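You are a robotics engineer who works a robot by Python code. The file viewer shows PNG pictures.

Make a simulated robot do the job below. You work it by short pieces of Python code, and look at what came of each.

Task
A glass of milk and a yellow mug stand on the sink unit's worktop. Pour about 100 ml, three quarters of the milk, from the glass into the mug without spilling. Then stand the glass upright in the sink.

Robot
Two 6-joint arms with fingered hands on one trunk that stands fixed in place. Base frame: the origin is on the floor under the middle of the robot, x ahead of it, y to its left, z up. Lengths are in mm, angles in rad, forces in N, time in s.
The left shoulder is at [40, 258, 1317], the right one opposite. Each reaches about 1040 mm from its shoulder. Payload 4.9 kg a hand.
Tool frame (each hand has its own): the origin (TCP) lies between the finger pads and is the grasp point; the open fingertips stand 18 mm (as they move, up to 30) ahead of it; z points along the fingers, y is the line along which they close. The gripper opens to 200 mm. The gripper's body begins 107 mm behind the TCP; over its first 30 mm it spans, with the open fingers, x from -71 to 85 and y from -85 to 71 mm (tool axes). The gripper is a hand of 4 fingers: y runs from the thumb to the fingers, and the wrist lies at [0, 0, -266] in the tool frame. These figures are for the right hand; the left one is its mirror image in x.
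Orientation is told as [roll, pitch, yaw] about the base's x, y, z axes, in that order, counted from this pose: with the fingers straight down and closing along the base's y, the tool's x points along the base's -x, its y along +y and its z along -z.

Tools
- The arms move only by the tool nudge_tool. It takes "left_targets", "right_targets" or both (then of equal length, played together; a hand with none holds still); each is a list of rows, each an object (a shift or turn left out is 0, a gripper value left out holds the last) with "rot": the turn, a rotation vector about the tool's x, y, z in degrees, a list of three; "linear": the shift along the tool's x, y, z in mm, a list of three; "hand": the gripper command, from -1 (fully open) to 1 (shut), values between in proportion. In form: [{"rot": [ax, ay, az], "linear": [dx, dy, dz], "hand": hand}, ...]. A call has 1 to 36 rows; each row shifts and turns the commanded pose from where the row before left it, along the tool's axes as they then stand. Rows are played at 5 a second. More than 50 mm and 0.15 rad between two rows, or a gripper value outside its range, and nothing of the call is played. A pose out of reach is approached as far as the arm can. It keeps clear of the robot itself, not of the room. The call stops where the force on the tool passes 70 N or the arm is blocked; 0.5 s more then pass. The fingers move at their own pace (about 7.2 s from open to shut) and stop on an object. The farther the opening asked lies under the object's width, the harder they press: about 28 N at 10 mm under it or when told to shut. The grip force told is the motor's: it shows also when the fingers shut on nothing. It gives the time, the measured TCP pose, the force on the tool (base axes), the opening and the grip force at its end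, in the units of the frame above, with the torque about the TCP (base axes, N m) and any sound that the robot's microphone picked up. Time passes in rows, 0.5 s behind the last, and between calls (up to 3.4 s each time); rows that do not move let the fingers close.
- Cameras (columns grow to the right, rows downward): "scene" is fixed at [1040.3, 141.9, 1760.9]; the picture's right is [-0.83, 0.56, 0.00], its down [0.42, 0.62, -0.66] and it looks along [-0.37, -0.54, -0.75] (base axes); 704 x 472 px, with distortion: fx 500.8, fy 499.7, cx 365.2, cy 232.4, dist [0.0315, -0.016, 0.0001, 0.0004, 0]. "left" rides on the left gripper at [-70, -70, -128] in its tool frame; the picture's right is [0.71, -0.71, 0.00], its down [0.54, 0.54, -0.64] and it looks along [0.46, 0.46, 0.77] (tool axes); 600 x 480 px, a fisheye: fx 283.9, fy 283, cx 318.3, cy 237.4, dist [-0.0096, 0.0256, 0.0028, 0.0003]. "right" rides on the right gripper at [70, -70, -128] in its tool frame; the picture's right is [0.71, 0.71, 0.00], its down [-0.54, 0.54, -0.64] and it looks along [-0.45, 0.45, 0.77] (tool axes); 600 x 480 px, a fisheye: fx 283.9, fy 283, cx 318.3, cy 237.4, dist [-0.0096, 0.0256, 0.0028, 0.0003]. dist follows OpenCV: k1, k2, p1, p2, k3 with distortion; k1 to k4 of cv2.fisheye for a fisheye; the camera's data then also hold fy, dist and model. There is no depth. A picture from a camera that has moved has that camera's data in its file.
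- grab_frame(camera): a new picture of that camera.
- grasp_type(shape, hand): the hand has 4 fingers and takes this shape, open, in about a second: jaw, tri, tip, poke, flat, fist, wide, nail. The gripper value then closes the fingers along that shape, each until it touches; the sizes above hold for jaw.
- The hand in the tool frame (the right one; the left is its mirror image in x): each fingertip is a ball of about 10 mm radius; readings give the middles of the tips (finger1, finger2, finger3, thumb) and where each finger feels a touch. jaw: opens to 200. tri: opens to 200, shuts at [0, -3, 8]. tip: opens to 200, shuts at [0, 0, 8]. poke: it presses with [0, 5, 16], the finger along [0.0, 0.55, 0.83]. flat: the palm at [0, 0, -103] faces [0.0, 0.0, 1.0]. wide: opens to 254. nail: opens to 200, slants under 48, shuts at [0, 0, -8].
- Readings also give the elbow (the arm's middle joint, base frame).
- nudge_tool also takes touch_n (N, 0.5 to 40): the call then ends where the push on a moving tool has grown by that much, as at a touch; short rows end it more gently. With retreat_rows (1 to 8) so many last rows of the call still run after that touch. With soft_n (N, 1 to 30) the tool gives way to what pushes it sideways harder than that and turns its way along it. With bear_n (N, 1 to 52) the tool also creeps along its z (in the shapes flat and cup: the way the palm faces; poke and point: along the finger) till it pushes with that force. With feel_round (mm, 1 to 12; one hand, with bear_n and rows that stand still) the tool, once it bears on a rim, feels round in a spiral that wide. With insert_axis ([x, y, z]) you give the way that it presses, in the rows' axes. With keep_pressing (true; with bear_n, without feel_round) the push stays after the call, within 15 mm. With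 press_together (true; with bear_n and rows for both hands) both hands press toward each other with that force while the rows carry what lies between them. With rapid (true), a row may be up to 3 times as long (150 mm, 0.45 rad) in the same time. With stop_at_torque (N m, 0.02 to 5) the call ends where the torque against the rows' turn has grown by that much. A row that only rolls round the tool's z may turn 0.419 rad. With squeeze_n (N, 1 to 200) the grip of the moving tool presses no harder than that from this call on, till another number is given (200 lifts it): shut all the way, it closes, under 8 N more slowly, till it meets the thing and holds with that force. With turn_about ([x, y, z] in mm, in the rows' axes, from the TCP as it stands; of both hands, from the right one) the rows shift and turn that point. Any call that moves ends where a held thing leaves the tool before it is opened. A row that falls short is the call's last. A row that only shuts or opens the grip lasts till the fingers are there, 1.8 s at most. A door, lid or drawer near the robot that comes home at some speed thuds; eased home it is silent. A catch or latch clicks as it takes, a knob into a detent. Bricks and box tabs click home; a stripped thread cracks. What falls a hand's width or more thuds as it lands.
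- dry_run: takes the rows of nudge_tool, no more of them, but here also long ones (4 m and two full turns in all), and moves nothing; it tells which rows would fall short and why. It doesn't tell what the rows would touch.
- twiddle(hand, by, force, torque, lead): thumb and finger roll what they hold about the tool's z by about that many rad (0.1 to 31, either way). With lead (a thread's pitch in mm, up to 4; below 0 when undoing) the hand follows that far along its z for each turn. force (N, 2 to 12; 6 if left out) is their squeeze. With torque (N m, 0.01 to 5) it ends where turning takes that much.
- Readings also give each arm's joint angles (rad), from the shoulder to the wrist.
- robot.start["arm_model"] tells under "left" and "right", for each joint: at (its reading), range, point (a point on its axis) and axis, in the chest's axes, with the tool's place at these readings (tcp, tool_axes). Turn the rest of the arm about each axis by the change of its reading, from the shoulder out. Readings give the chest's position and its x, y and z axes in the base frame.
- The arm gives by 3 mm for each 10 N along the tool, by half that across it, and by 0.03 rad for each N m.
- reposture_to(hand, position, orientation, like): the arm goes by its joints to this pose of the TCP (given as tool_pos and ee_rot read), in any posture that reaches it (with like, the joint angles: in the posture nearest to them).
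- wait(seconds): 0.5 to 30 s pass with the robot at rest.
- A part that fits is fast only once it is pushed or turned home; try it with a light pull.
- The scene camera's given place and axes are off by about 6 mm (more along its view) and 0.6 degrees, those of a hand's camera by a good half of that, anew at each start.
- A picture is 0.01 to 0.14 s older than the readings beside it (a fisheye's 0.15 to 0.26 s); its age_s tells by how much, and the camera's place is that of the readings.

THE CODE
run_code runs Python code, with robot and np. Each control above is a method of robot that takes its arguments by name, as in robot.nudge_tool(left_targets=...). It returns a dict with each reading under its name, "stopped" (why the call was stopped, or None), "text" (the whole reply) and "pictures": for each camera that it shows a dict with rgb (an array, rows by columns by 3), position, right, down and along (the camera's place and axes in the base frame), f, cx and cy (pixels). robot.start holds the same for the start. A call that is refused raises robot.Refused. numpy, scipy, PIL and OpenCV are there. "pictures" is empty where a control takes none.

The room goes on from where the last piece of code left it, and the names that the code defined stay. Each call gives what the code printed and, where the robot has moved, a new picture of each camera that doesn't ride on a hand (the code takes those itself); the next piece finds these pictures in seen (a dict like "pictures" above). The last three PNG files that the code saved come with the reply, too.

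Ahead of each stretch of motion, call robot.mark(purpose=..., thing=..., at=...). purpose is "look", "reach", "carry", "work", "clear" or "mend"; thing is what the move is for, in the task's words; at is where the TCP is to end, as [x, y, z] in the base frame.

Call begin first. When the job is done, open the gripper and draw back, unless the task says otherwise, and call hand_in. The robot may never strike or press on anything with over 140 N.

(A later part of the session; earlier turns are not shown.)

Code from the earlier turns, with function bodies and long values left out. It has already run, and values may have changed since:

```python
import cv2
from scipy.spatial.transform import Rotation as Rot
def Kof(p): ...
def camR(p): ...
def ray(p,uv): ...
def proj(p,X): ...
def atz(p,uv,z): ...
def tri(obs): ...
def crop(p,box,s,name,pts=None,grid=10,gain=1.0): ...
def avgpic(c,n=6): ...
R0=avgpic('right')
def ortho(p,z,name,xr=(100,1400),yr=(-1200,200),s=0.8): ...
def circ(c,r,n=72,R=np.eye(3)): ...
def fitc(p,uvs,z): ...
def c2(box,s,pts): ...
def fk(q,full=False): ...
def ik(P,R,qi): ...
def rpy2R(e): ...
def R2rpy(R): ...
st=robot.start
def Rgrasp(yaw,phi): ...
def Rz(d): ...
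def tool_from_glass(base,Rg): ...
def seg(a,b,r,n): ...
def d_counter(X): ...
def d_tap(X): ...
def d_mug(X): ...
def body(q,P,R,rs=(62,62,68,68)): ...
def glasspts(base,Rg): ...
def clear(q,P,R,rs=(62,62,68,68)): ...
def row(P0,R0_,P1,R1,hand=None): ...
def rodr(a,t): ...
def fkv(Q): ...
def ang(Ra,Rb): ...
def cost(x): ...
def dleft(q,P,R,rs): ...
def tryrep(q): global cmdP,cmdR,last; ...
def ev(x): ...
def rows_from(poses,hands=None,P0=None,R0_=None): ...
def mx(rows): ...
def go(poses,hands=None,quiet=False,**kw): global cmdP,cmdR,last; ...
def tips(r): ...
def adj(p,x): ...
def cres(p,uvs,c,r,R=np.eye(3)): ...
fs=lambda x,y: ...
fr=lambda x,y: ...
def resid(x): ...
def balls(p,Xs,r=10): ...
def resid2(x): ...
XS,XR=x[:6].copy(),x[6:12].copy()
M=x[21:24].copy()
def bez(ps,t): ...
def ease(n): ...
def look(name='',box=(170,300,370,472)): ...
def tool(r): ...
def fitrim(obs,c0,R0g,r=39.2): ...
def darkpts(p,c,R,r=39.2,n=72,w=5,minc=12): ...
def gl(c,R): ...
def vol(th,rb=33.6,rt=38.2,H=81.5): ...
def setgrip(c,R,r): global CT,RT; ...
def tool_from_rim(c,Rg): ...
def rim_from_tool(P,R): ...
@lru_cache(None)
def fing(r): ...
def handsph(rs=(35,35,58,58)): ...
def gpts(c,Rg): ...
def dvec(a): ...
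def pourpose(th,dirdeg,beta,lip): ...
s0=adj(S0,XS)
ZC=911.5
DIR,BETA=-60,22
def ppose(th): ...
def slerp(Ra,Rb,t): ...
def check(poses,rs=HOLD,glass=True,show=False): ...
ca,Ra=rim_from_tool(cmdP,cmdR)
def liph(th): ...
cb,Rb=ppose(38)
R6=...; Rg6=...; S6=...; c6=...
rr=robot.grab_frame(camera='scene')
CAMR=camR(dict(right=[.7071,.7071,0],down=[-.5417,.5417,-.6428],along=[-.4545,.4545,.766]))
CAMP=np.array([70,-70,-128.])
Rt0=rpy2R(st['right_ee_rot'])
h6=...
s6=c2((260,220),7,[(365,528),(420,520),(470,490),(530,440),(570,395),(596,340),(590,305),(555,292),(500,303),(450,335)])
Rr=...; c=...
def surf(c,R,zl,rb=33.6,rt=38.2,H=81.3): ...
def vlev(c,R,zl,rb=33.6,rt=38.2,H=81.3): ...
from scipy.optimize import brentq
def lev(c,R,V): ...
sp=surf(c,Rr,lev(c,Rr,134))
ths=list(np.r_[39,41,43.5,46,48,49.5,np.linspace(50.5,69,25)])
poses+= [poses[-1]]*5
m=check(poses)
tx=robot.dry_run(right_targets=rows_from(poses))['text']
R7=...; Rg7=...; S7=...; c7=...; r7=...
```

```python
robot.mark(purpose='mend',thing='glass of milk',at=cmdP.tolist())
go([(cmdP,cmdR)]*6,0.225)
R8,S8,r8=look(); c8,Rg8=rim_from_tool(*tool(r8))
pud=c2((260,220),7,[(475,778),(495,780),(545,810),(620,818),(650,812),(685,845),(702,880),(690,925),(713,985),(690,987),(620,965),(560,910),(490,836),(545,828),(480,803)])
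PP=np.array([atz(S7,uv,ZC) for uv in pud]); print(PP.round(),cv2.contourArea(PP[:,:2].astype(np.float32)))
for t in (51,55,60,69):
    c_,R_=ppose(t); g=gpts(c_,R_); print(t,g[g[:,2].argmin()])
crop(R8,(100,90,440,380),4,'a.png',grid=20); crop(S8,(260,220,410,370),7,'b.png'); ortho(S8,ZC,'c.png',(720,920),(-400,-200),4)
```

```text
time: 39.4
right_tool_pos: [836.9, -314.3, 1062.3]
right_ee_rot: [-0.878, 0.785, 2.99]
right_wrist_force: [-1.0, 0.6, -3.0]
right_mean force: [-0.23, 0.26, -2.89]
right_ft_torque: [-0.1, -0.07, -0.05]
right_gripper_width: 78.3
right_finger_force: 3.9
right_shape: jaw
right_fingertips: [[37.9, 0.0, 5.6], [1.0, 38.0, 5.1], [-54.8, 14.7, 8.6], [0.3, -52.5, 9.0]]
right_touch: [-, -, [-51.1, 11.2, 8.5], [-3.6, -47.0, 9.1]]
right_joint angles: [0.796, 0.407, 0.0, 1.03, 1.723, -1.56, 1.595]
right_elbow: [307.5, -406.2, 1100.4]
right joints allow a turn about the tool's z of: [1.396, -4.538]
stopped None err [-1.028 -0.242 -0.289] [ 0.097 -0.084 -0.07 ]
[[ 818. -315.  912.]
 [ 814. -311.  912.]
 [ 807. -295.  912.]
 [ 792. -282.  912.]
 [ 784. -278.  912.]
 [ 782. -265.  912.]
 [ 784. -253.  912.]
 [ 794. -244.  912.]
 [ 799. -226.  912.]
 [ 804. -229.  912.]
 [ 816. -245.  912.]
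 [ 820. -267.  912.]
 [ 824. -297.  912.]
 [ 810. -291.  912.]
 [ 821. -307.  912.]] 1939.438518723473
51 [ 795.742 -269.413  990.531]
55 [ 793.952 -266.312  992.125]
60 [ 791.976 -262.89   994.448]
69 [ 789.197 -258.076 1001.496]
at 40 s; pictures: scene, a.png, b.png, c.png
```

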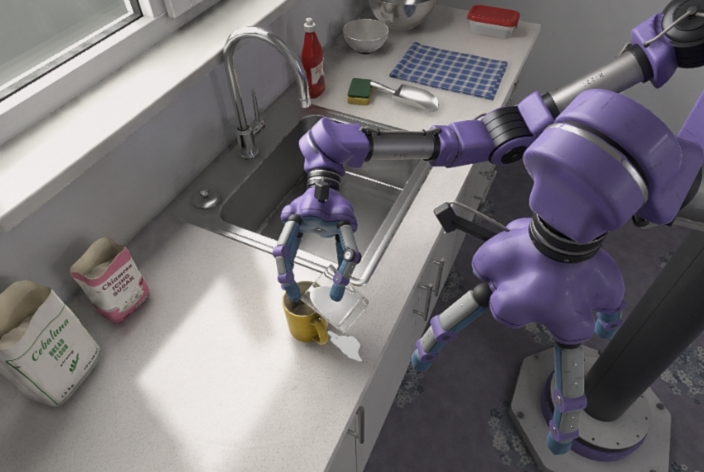

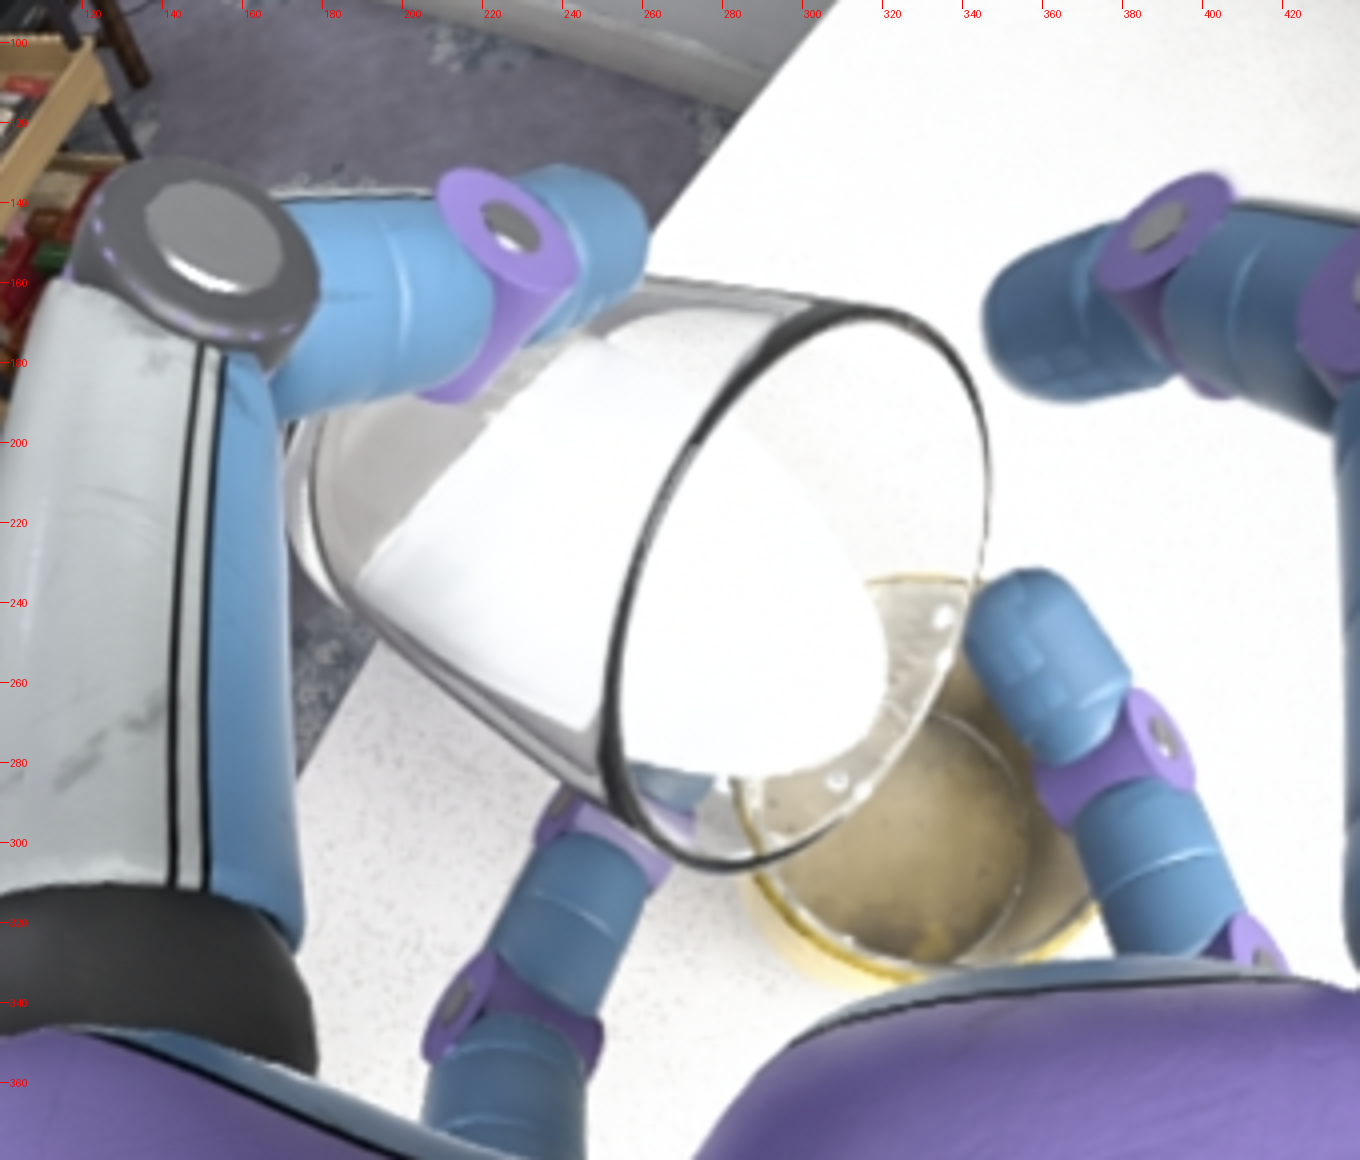

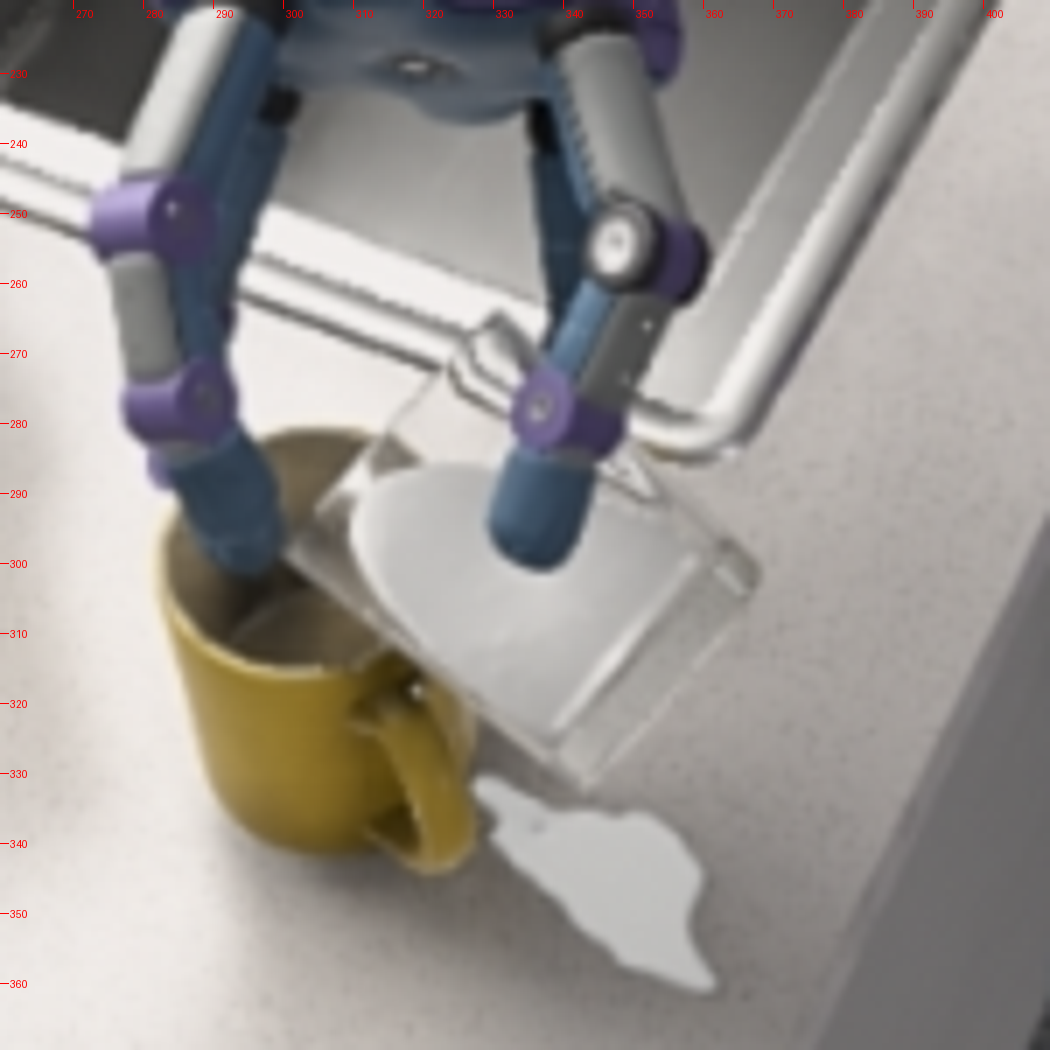

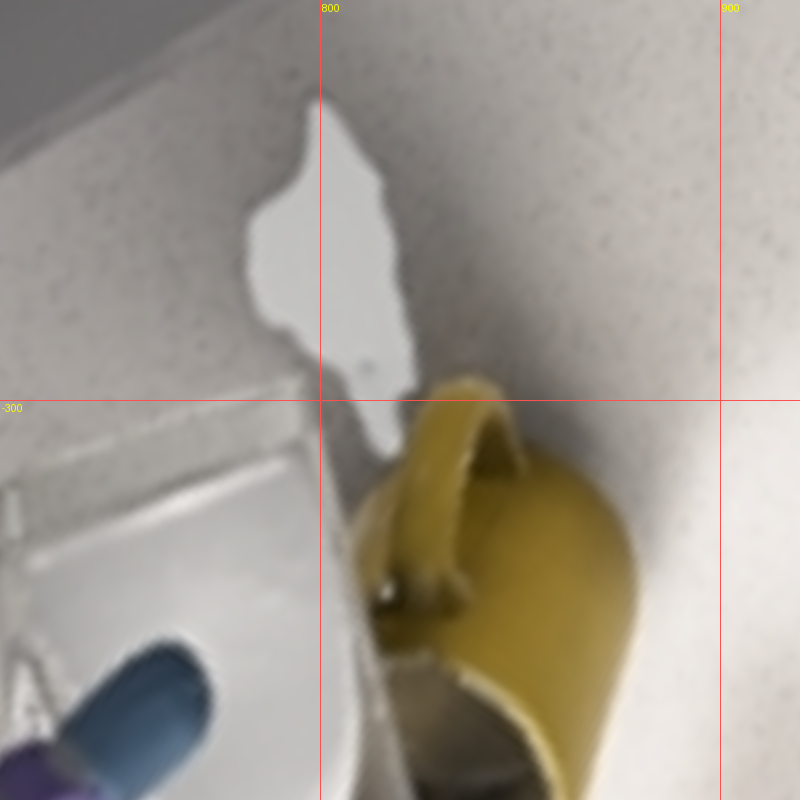

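```python
h8=c2((100,90),4,[(865,312),(920,330),(965,385),(989,470),(980,575),(950,660),(900,755),(835,820),(770,858),(720,866),(660,845),(620,790),(612,700),(622,620),(655,520),(710,420),(780,338)])
c,Rr,e=fitrim([(R8,h8,1)],c8,Rg8); print(c,Rr[:,2],np.degrees(np.arccos(Rr[2,2])),np.degrees(np.arctan2(Rr[1,2],Rr[0,2])),e); c8m,Rg8m=c,Rr
h7=c2((100,90),4,[(860,310),(910,325),(950,378),(973,470),(960,560),(715,860),(770,850),(660,842),(620,790),(612,700),(622,620),(655,520),(710,420),(775,338)])
c,Rr,e=fitrim([(R7,h7,1)],c7,Rg7); print(c,Rr[:,2],np.degrees(np.arccos(Rr[2,2])),np.degrees(np.arctan2(Rr[1,2],Rr[0,2])),e)
print('tips',tips(r7),d_mug(tips(r7))-10,tips(r8),d_mug(tips(r8))-10)
def tool_from_cam(p):
    Rc=camR(p)@Rot.from_rotvec(np.radians(XR[3:])).as_matrix().T; pos=p['position']-Rc@XR[:3]; R=Rc@CAMR.T; return pos-R@CAMP,R
mk=c2((100,90),4,[(930,712),(985,745),(1022,800),(1025,870),(995,935),(850,940),(795,895),(775,850)])
for z in (930,935,940,945,950): print(z,fitc(R8,mk,z))
ms=c2((260,220),7,[(232,640),(260,608),(300,593)]); mb=c2((260,265),10,[(405,490),(440,462),(500,450),(560,458)])
for z in (915,920,925,935,940,945): print(z,[np.linalg.norm((atz(S8,uv,z)-M)[:2]).round(1) for uv in ms],[np.linalg.norm((atz(s0,uv,z)-M)[:2]).round(1) for uv in mb])
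sp=np.r_[surf(c8m,Rg8m,lev(c8m,Rg8m,45)),surf(c8m,Rg8m,lev(c8m,Rg8m,55)),circ(M,36.4)]
R9,S9,_=look()
crop(R9,(100,90,440,380),4,'a.png',pts=proj(R9,sp),grid=20); crop(S9,(260,220,410,370),7,'b.png',pts=proj(S9,np.r_[sp,gl(c8m,Rg8m)]))
```

```text
[ 824.763 -324.412 1064.801] [ 0.325 -0.831  0.451] 63.18445809680467 -68.65368732301731 0.9547274177020306
[ 824.135 -322.875 1064.6  ] [ 0.361 -0.837  0.412] 65.67575189795876 -66.67248039798135 0.8819659999745872
tips [[ 868.8   -315.522 1089.348]
 [ 858.387 -340.693 1036.483]
 [ 806.34  -311.699 1011.426]
 [ 818.97  -269.68  1088.015]] [74.059 21.194 -0.315 81.033] [[ 866.552 -314.471 1086.559]
 [ 857.233 -337.988 1040.019]
 [ 809.902 -312.979 1011.679]
 [ 819.01  -270.641 1087.022]] [71.27  24.73  -2.422 79.743]
930 (array([ 845.849, -346.401,   31.903]), np.float64(1.9181044446265432))
935 (array([ 844.696, -346.731,   31.325]), np.float64(1.8833561856530743))
940 (array([ 843.542, -347.062,   30.747]), np.float64(1.848607926357154))
945 (array([ 842.389, -347.392,   30.169]), np.float64(1.81385966780649))
950 (array([ 841.236, -347.723,   29.591]), np.float64(1.7791114092334226))
915 [np.float64(45.7), np.float64(49.3), np.float64(48.9)] [np.float64(30.9), np.float64(33.3), np.float64(33.6), np.float64(33.6)]
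920 [np.float64(43.0), np.float64(46.1), np.float64(45.5)] [np.float64(28.0), np.float64(30.1), np.float64(30.4), np.float64(30.8)]
925 [np.float64(40.3), np.float64(43.0), np.float64(42.2)] [np.float64(25.1), np.float64(26.9), np.float64(27.2), np.float64(28.1)]
935 [np.float64(35.4), np.float64(36.8), np.float64(35.5)] [np.float64(19.8), np.float64(20.4), np.float64(20.8), np.float64(23.1)]
940 [np.float64(33.1), np.float64(33.8), np.float64(32.1)] [np.float64(17.4), np.float64(17.3), np.float64(17.6), np.float64(21.0)]
945 [np.float64(31.0), np.float64(30.9), np.float64(28.8)] [np.float64(15.3), np.float64(14.2), np.float64(14.5), np.float64(19.2)]
at 44 s; pictures: a.png, b.png
```

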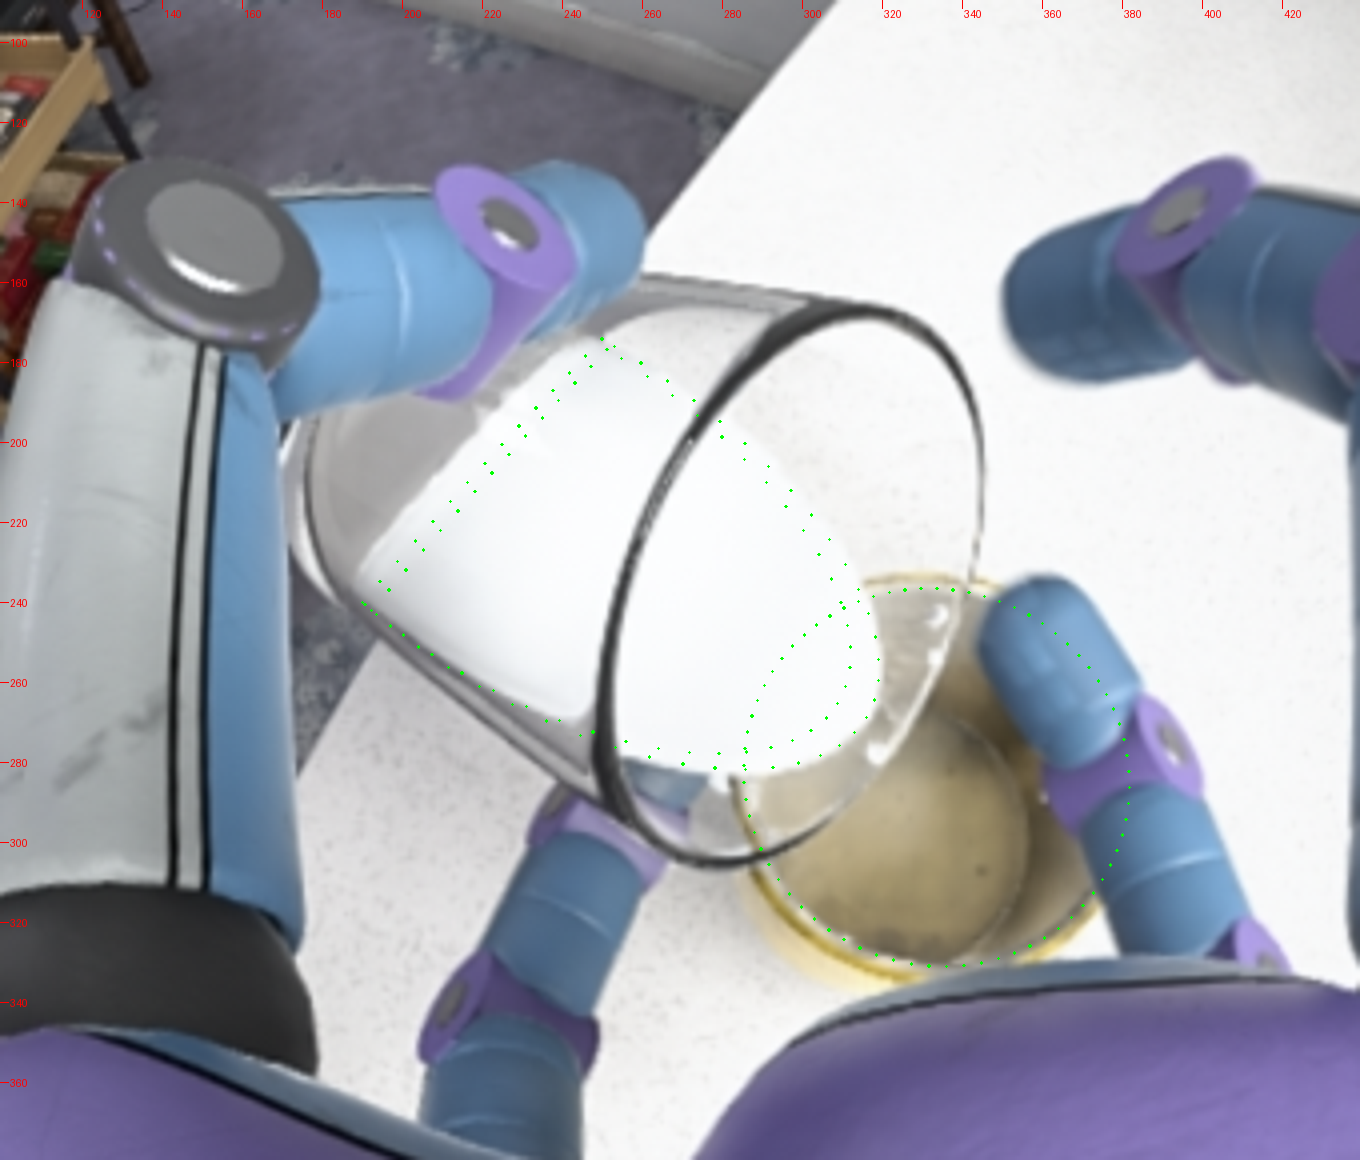

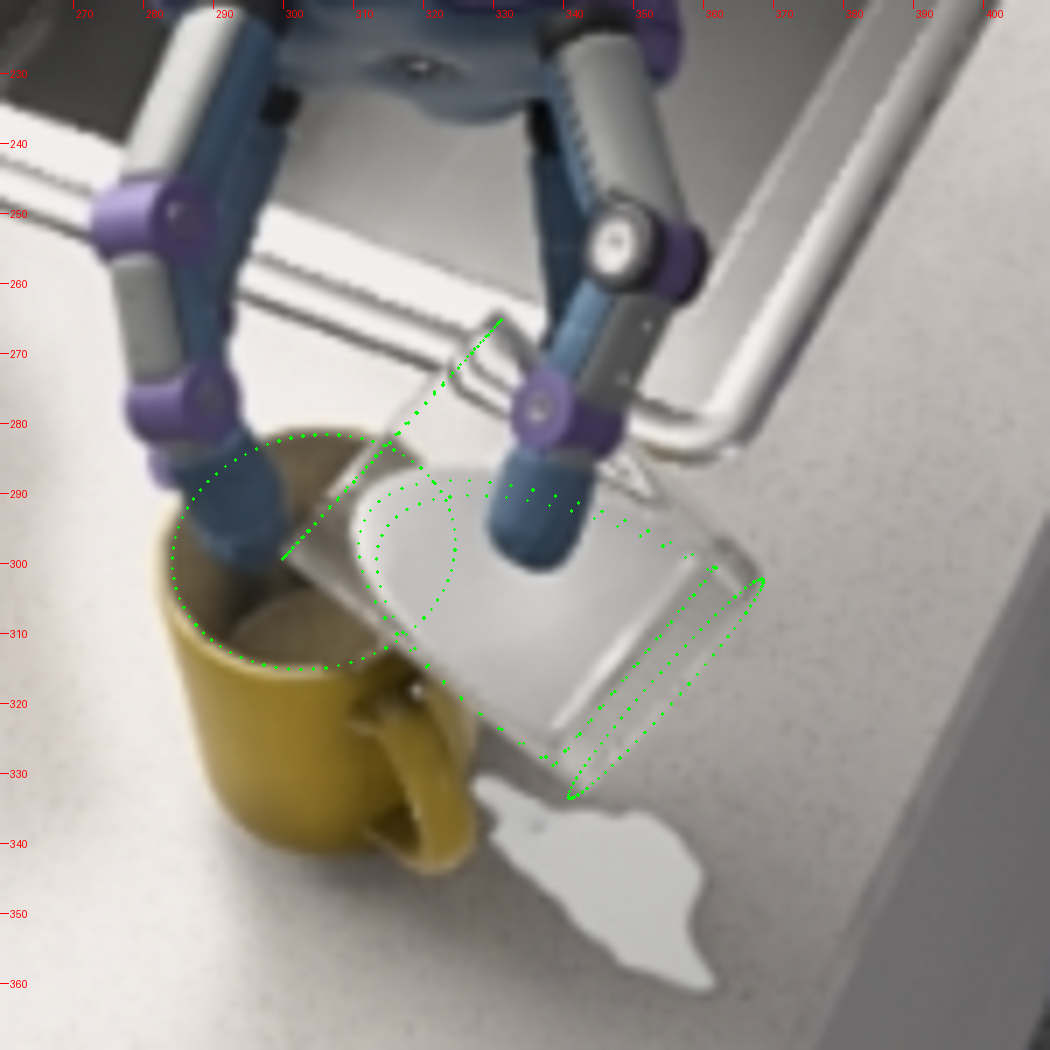

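```python
def move_rim(cb,Rb,n,via=None):
    ca,Ra=rim_from_tool(cmdP,cmdR); cs=[ca]+(via or [])+[cb]
    return [tool_from_rim(bez(cs,t),slerp(Ra,Rb,t)) for t in ease(n)]
ca,Ra=rim_from_tool(cmdP,cmdR)
cb,Rb=pourpose(58,DIR,BETA,M-dvec(DIR)*22+[0,0,50])
poses=move_rim(cb,Rb,7,[ca+[0,0,18]-dvec(DIR)*5]); check(poses)
robot.mark(purpose='mend',thing='glass of milk',at=poses[-1][0].tolist())
go(poses+[poses[-1]]*5,[.25,.28,.3]+[.3]*9,squeeze_n=14)
R10,S10,r10=look(); c10,Rg10=rim_from_tool(*tool(r10))
crop(R10,(100,90,440,380),4,'a.png',grid=20); crop(S10,(260,220,410,370),7,'b.png',pts=proj(S10,gl(c10,Rg10)))
```

```text
min clear counter,tap,mug | glass-mug,glass-counter,left,-err [ 92. 160.  12.  17.  88. 178.  -0.] (np.float64(5.8), np.float64(0.041))
time: 46.7
right_tool_pos: [830.8, -304.6, 1084.2]
right_ee_rot: [-0.638, 0.89, -3.109]
right_wrist_force: [-0.2, -0.1, -2.9]
right_mean force: [0.13, -0.11, -3.06]
right_ft_torque: [-0.09, -0.1, -0.05]
right_gripper_width: 75.4
right_finger_force: 14.4
right_shape: jaw
right_fingertips: [[28.9, 0.1, 2.4], [2.9, 32.3, 2.8], [-54.5, 17.0, 7.5], [0.3, -52.5, 9.0]]
right_touch: [[25.4, -2.9, 13.1], [-1.6, 28.7, 8.1], [-50.4, 11.4, 8.0], [-3.8, -45.9, 7.3]]
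right_joint angles: [0.752, 0.396, 0.0, 1.211, 1.581, -1.559, 1.604]
right_elbow: [297.9, -400.1, 1086.9]
right joints allow a turn about the tool's z of: [1.396, -4.538]
stopped None err [-1.165 -0.872 -0.349] [0.08  0.009 0.245]
at 47 s; pictures: scene, a.png, b.png
```

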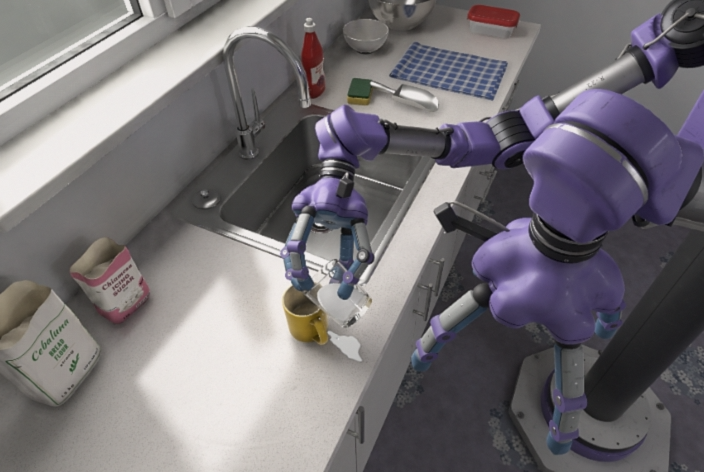

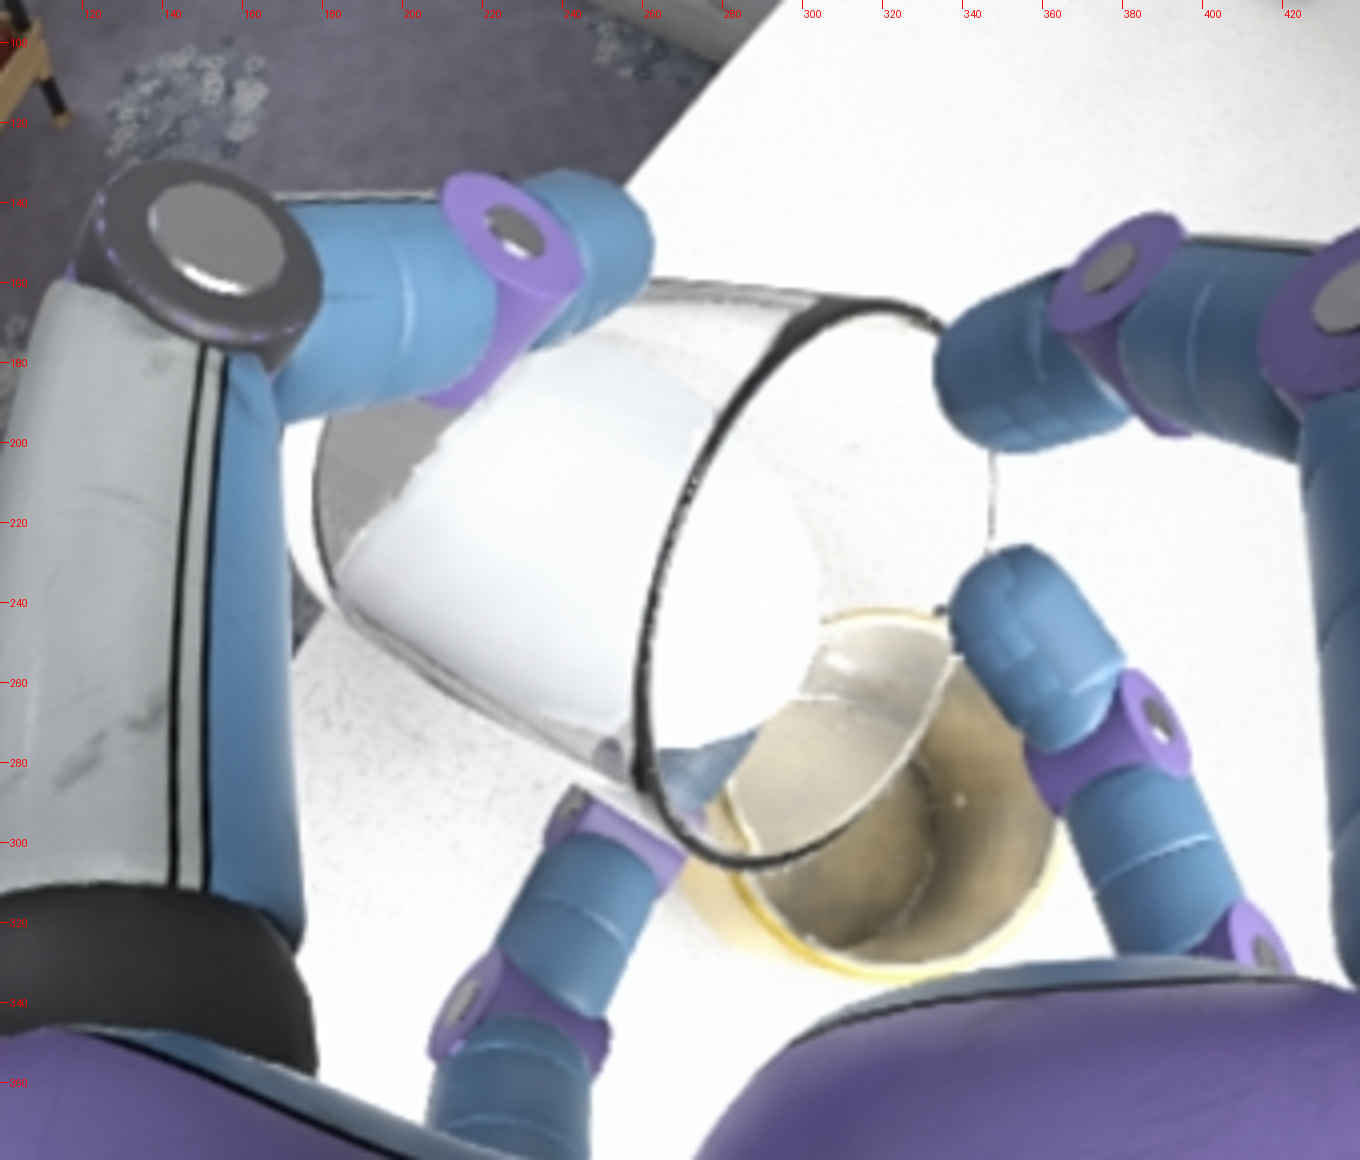

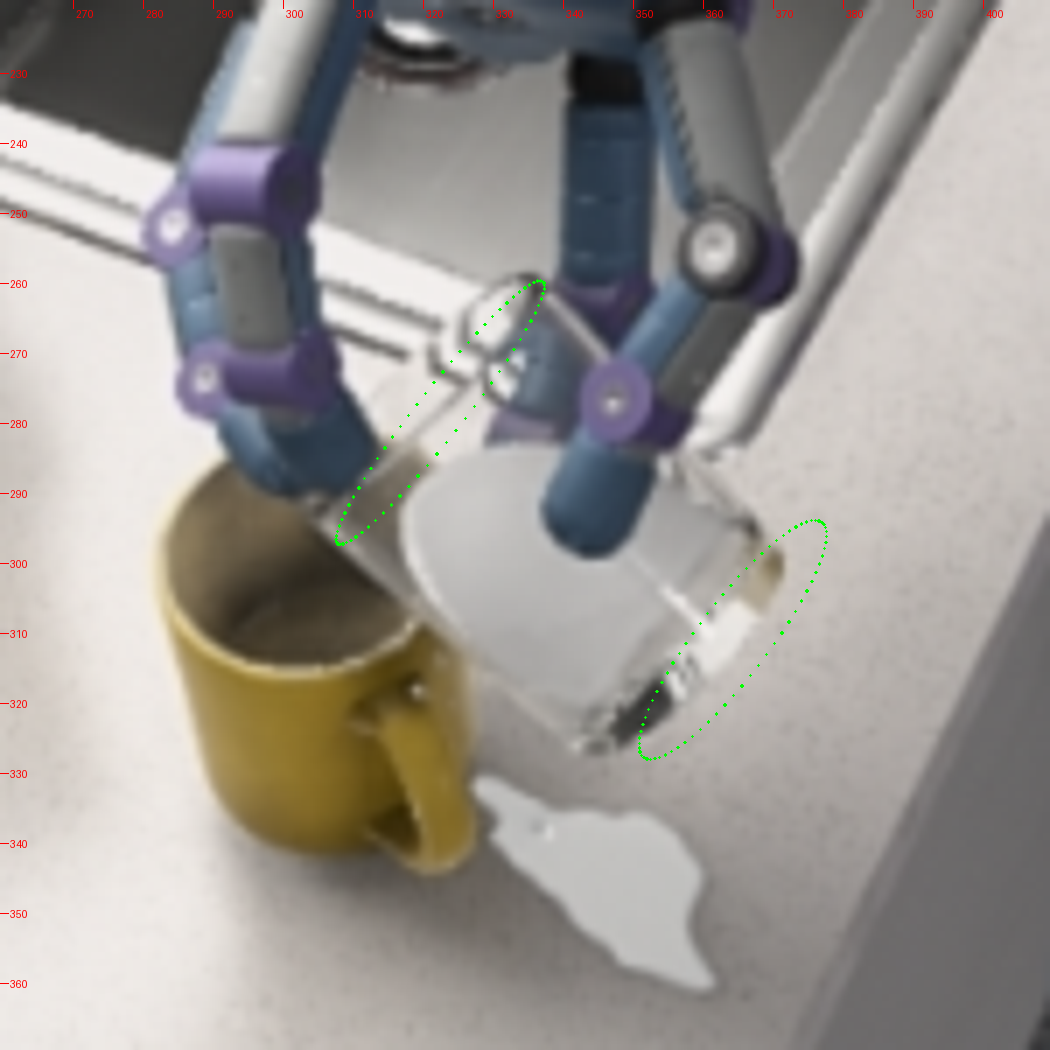

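```python
R10,S10,r10=look()
h10=c2((100,90),4,[(880,306),(925,320),(994,480),(990,540),(940,685),(912,750),(875,800),(820,843),(760,862),(700,848),(660,805),(643,700),(652,620),(680,520),(730,415),(790,338)])
c,Rr,e=fitrim([(R10,h10,1)],c10,Rg10); print(c,Rr[:,2],np.degrees(np.arccos(Rr[2,2])),np.degrees(np.arctan2(Rr[1,2],Rr[0,2])),e); c10m,Rg10m=c,Rr
def tool_from_cam(p):
    Rc=camR(p)@Rot.from_rotvec(np.radians(XR[3:])).as_matrix().T; pos=p['position']-Rc@XR[:3]; R=Rc@CAMR.T; return pos-R@CAMP,R
Pc,Rc=tool_from_cam(R10); print(Pc,tool(r10)[0],cmdP)
setgrip(c,Rr,dict(right_tool_pos=Pc,right_ee_rot=R2rpy(Rc)))
ft=(np.array(r10['right_fingertips'])-CT)@RT; print(ft,np.degrees(np.arctan2(ft[:,0],-ft[:,1])))
edge=c2((100,90),4,[(820,590),(812,650),(785,705),(805,520),(770,460),(720,405),(660,370),(720,742)])
edge_s=c2((260,220),7,[(403,520),(418,475),(460,452),(520,445),(415,575)])
from scipy.spatial import cKDTree
def dense(sp): return np.concatenate([np.linspace(a,b,10) for a,b in zip(sp[:-1],sp[1:]) if np.linalg.norm(a-b)<15])
for V in (40,45,50,55,60,65):
    sp=dense(surf(c,Rr,lev(c,Rr,V))); print(V,cKDTree(proj(R10,sp)).query(edge)[0].round(1),cKDTree(proj(S10,sp)).query(edge_s)[0].round(1))
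mr=c2((260,220),7,[(170,560),(195,625),(250,658),(310,666),(370,650),(185,495)]); print(fitc(S10,mr,M[2]))
sp=np.r_[surf(c,Rr,lev(c,Rr,55)),circ(M,36.4),gl(c,Rr)]
crop(R10,(100,90,440,380),4,'a.png',pts=proj(R10,sp),grid=20); crop(S10,(260,220,410,370),7,'b.png',pts=proj(S10,sp))
```

```text
[ 820.163 -313.958 1089.987] [ 0.325 -0.723  0.609] 52.459652097824936 -65.81462600473176 0.8192264550455792
[ 829.112 -303.435 1086.267] [ 830.8 -304.6 1084.2] [ 831.965 -303.728 1084.549]
grip [ -2.956   2.496 -13.772] [ 0.663  0.499 -0.558]
[[ 25.081  23.115  10.897]
 [ 27.874 -18.156   9.516]
 [  2.886 -42.5   -38.795]
 [ -1.712  45.896 -38.005]] [ 132.664   56.921    3.885 -177.864]
40 [10.   9.9 10.7 10.   9.   7.5  3.5  8.8] [5.5 7.4 6.7 5.3 2.6]
45 [7.3 6.8 7.7 7.8 7.1 6.  2.3 6.6] [4.2 6.  5.4 4.1 1.6]
50 [4.7 3.9 4.9 5.7 5.4 4.8 1.2 4.4] [2.9 4.6 4.1 3.1 0.8]
55 [2.2 1.1 2.3 3.7 3.8 4.7 0.2 2.5] [1.7 3.3 3.  2.1 0.2]
60 [0.2 1.7 0.3 1.8 2.3 2.6 0.8 0.7] [0.6 2.1 1.9 1.2 0.5]
65 [2.4 4.3 2.8 0.1 0.9 1.1 1.6 1. ] [0.4 1.  0.8 0.4 1. ]
(array([ 840.413, -347.596,   37.288]), np.float64(0.6165765339250555))
at 47 s; pictures: a.png, b.png
```

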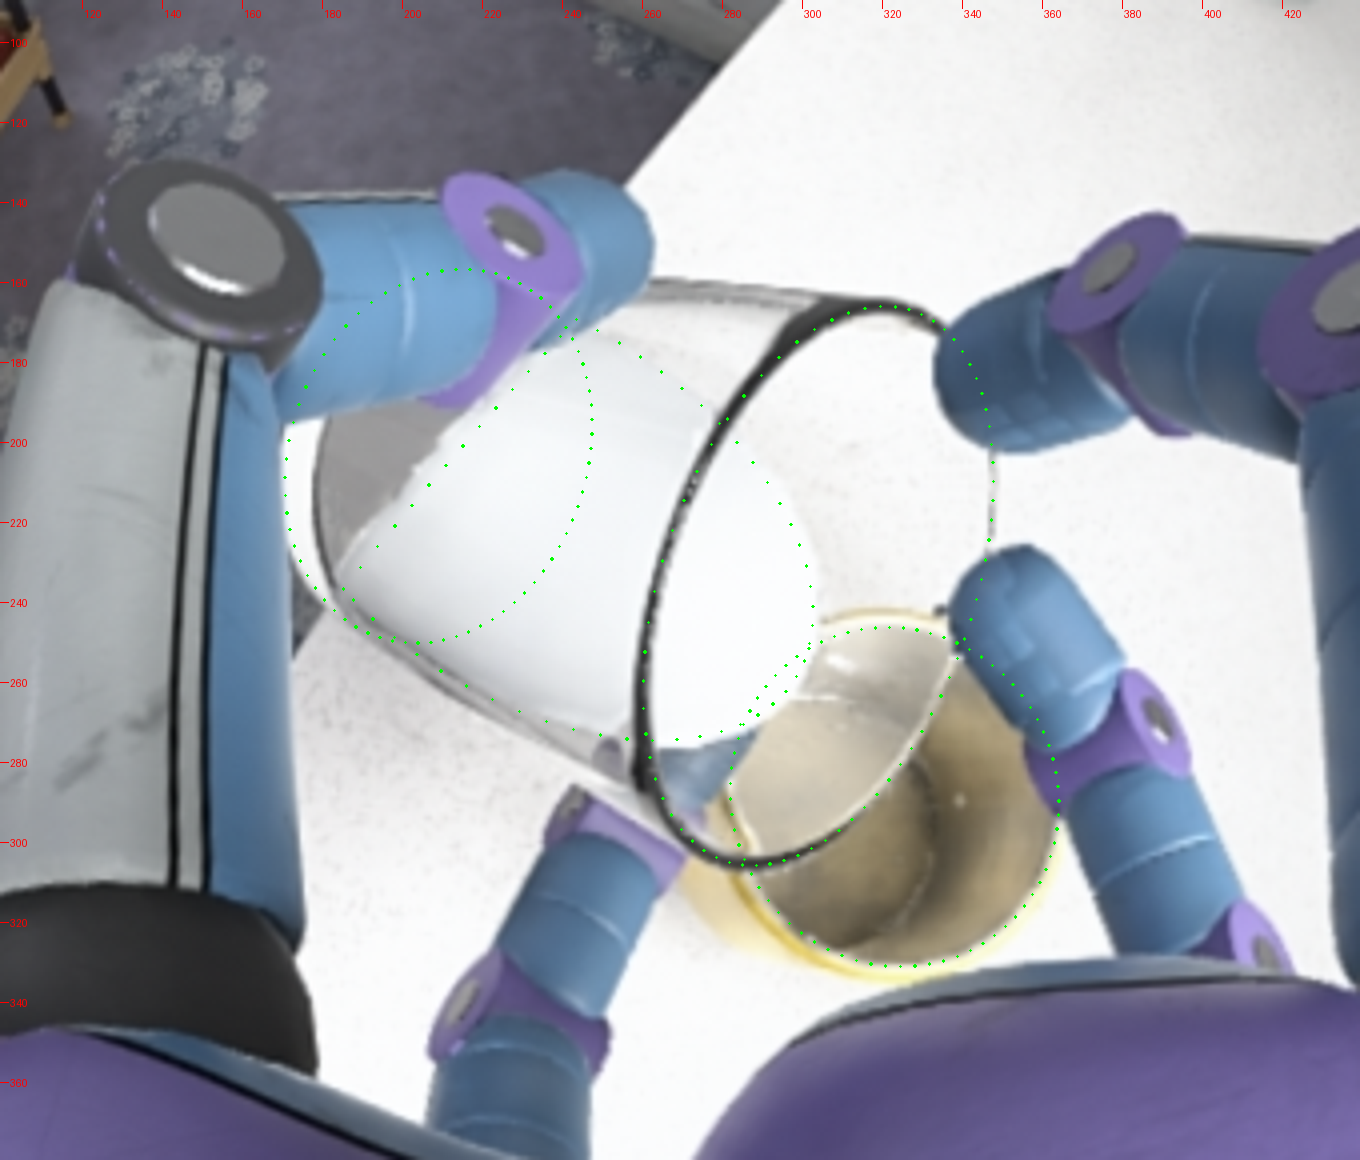

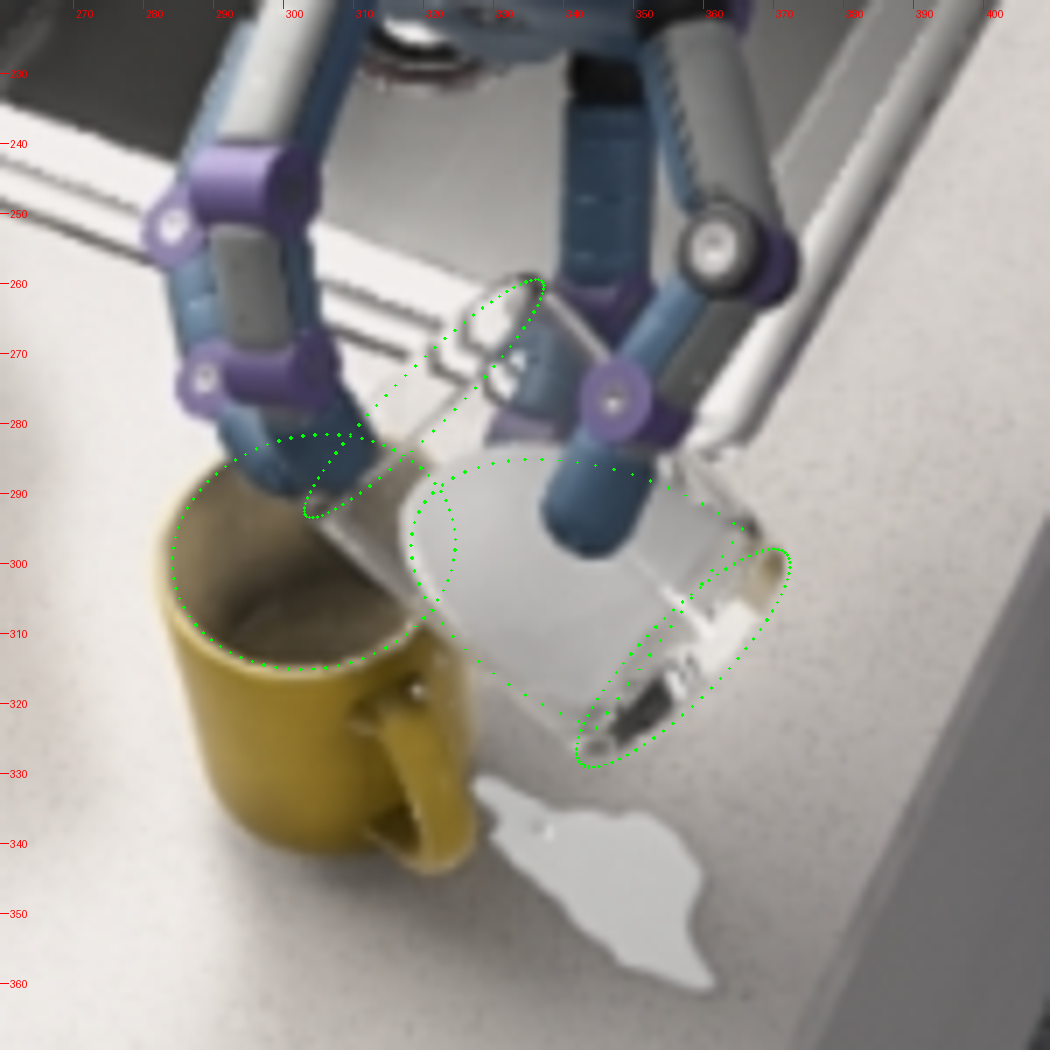

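```python
M=M+[-.7,-1.6,0]
def handsph(rs=(29,32,54,52),abd=17):
    S=[]
    for i,((dx,dy),r) in enumerate(zip([(1,0),(0,1),(-1,0),(0,-1)],rs)):
        K=[[a*dx,a*dy+(abd*(b+118)/126 if i==2 and r<60 else 0),b] for a,b in fing(r)]
        S+=seg(K[0],K[1],14,7)+seg(K[1],K[2],12.5,6)+seg(K[2],K[3],10.5,5)+[(50*dx,50*dy,-125,25)]
    S+=[(0,0,-135,50),(0,-50,-125,28),(30,-50,-125,25),(-30,-50,-125,25),(70,-70,-133,22),(52,-52,-135,14),(0,0,-190,38),(0,0,-225,50),(0,0,-266,68)]
    return np.array(S)
HOLD=(29,32,54,52)
def sim(seq,V,model):
    ts=np.arange(len(seq))*.2; th=seq[0]; slow=0; Qm=0
    for t in np.arange(0,ts[-1]+.5,.01):
        th+=(np.interp(t,ts,seq)-th)*.01/.08; h=max(0,(V-vol(th))/4.3-model[2])
        Q=model[1]*h*h/1000 if model[0]=='w' else h*4.3/model[1]
        V-=Q*.01; slow+=Q*.01*max(0,1-Q/10); Qm=max(Qm,Q)
    return round(V),round(slow,2),round(Qm)
mods=[('w',350,0),('w',650,0),('w',650,1),('w',2000,1.3),('t',.2,2),('t',.2,.3),('t',.6,0)]
print('first',[sim([t-1 for t in ths]+[68,68,68,68,67.5,67,66.5,66,66,66,66],134,m) for m in mods])
for seq in ([53,56,62,70,77,77,77,77,70,62,54],[53,56,62,70,78,78,78,78,70,62,54],[53,56,62,70,78,80,78,70,62,54],[53,56,62,70,76,76.5,77,77.5,78,70,62,54],[53,56,62,70,76,77,78,78.5,70,62,54]):
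    print(seq,[sim(seq,60,m) for m in mods])
DIR2,BETA2=-68,15
def ppose2(th): return pourpose(th,DIR2,BETA2,M-dvec(DIR2)*19+[0,0,np.interp(th,[30,45,53,65,78],[90,64,53,40,32])])
poses=[tool_from_rim(*ppose2(t)) for t in [56,62,70,76,77,78,78.5,70,62,54,48,45]]
check(poses,HOLD,show=True)
```

```text
first [(66, np.float64(4.87), 18), (61, np.float64(3.51), 19), (65, np.float64(3.53), 19), (61, np.float64(2.41), 20), (58, np.float64(1.13), 21), (51, np.float64(1.12), 22), (52, np.float64(1.83), 20)]
[53, 56, 62, 70, 77, 77, 77, 77, 70, 62, 54] [(44, np.float64(0.5), 24), (38, np.float64(0.37), 38), (42, np.float64(0.39), 32), (34, np.float64(0.26), 63), (28, np.float64(0.22), 82), (21, np.float64(0.19), 93), (30, np.float64(0.16), 48)]
[53, 56, 62, 70, 78, 78, 78, 78, 70, 62, 54] [(43, np.float64(0.46), 27), (36, np.float64(0.35), 43), (40, np.float64(0.36), 36), (31, np.float64(0.24), 71), (26, np.float64(0.18), 89), (18, np.float64(0.16), 101), (28, np.float64(0.15), 52)]
[53, 56, 62, 70, 78, 80, 78, 70, 62, 54] [(45, np.float64(0.44), 30), (38, np.float64(0.33), 45), (42, np.float64(0.34), 39), (32, np.float64(0.21), 73), (25, np.float64(0.07), 89), (18, np.float64(0.08), 101), (31, np.float64(0.14), 53)]
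[53, 56, 62, 70, 76, 76.5, 77, 77.5, 78, 70, 62, 54] [(42, np.float64(0.5), 21), (36, np.float64(0.36), 34), (39, np.float64(0.39), 28), (32, np.float64(0.25), 55), (26, np.float64(0.15), 74), (19, np.float64(0.14), 86), (26, np.float64(0.16), 45)]
[53, 56, 62, 70, 76, 77, 78, 78.5, 70, 62, 54] [(44, np.float64(0.47), 22), (37, np.float64(0.34), 35), (41, np.float64(0.36), 29), (32, np.float64(0.22), 56), (26, np.float64(0.08), 74), (19, np.float64(0.08), 86), (28, np.float64(0.15), 45)]
[ 834. -298. 1085.] [ 0.74  0.4   0.    1.18  1.64 -1.49  1.55] [102. 180.  17.  30.  93. 179.  -0.]
[ 835. -301. 1081.] [ 0.75  0.41  0.    1.12  1.73 -1.49  1.56] [ 99. 167.  16.  29.  95. 187.  -0.]
[ 837. -306. 1078.] [ 0.78  0.41  0.    1.02  1.84 -1.5   1.57] [ 97. 151.  15.  28. 101. 199.  -0.]
[ 839. -309. 1076.] [ 0.8   0.42  0.    0.94  1.93 -1.51  1.58] [ 97. 141.  16.  28. 106. 209.  -0.]
[ 839. -310. 1076.] [ 0.8   0.42  0.    0.93  1.94 -1.51  1.58] [ 97. 140.  16.  28. 107. 211.  -0.]
[ 839. -311. 1076.] [ 0.8   0.42  0.    0.92  1.96 -1.51  1.58] [ 97. 138.  16.  27. 108. 213.  -0.]
[ 839. -311. 1076.] [ 0.8   0.42  0.    0.91  1.96 -1.51  1.58] [ 97. 138.  15.  28. 109. 213.  -0.]
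[ 837. -306. 1078.] [ 0.78  0.41  0.    1.02  1.84 -1.5   1.57] [ 97. 151.  15.  28. 101. 199.  -0.]
[ 835. -301. 1081.] [ 0.75  0.41  0.    1.12  1.73 -1.49  1.56] [ 99. 167.  16.  29.  95. 187.  -0.]
[ 834. -297. 1086.] [ 0.73  0.39  0.    1.21  1.62 -1.49  1.55] [103. 184.  18.  30.  93. 177.  -0.]
[ 833. -295. 1091.] [ 0.72  0.38  0.    1.27  1.53 -1.5   1.54] [108. 199.  21.  29.  93. 170.  -0.]
[ 832. -294. 1093.] [ 0.72  0.37  0.    1.3   1.49 -1.51  1.53] [111. 206.  23.  28.  94. 167.  -0.]
min clear counter,tap,mug | glass-mug,glass-counter,left,-err [ 97. 138.  15.  27.  93. 167.  -0.] (np.float64(6.5), np.float64(0.148))
at 47 s; pictures: none, as the robot has not moved
```

```python
def ppose2(th): return pourpose(th,DIR2,BETA2,M-dvec(DIR2)*19+[0,0,np.interp(th,[30,45,53,65,78],[90,64,52,38,29])])
seq=[54,57,62,70,76.5,77.5,78,78.5,78.2,70,62,55,50,48]; print([sim([53]+seq,60,m) for m in mods])
poses=[tool_from_rim(*ppose2(t)) for t in seq]; poses+=[poses[-1]]*3
m=check(poses,HOLD); tx=robot.dry_run(right_targets=rows_from(poses))['text']; print(tx)
if tx.startswith('every row') and m[:6].min()>10:
    robot.mark(purpose='work',thing='pour milk from the glass into the yellow mug',at=poses[-1][0].tolist())
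    go(poses)
    R11,S11,r11=look(); c11,Rg11=rim_from_tool(*tool_from_cam(R11))
    crop(R11,(100,90,440,380),4,'a.png',grid=20,pts=proj(R11,np.r_[gl(c11,Rg11),surf(c11,Rg11,lev(c11,Rg11,33))])); crop(S11,(260,220,410,370),7,'b.png')
```

```text
[(41, np.float64(0.49), 24), (34, np.float64(0.36), 37), (38, np.float64(0.38), 31), (30, np.float64(0.27), 60), (24, np.float64(0.31), 78), (17, np.float64(0.3), 90), (25, np.float64(0.16), 47)]
min clear counter,tap,mug | glass-mug,glass-counter,left,-err [ 94. 138.  12.  24.  92. 170.  -0.] (np.float64(6.6), np.float64(0.143))
every row is in reach
right fingertips at the last pose, as now bent (base frame): [[849.0, -292.0, 1113.0], [852.0, -318.0, 1082.0], [815.0, -307.0, 1037.0], [810.0, -248.0, 1102.0]]
time: 50.2
right_tool_pos: [831.0, -295.0, 1090.1]
right_ee_rot: [-0.556, 0.97, -3.034]
right_wrist_force: [0.3, 0.3, -2.5]
right_mean force: [0.53, 0.09, -2.94]
right_ft_torque: [-0.09, -0.09, 0.01]
right_gripper_width: 75.2
right_finger_force: 13.9
right_shape: jaw
right_fingertips: [[28.9, 0.1, 2.4], [3.2, 33.0, 2.9], [-54.5, 17.0, 7.5], [-0.3, -50.5, 8.8]]
right_touch: [[25.3, -2.5, 13.2], [-1.9, 29.3, 8.6], [-49.4, 11.9, 7.6], [-4.0, -46.5, 8.3]]
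right_joint angles: [0.717, 0.386, 0.0, 1.274, 1.538, -1.499, 1.538]
right_elbow: [292.4, -401.2, 1076.5]
right joints allow a turn about the tool's z of: [1.396, -4.538]
stopped None err [-1.627 -0.228 -0.298] [ 0.352 -0.179  0.071]
at 50 s; pictures: scene, a.png, b.png
```

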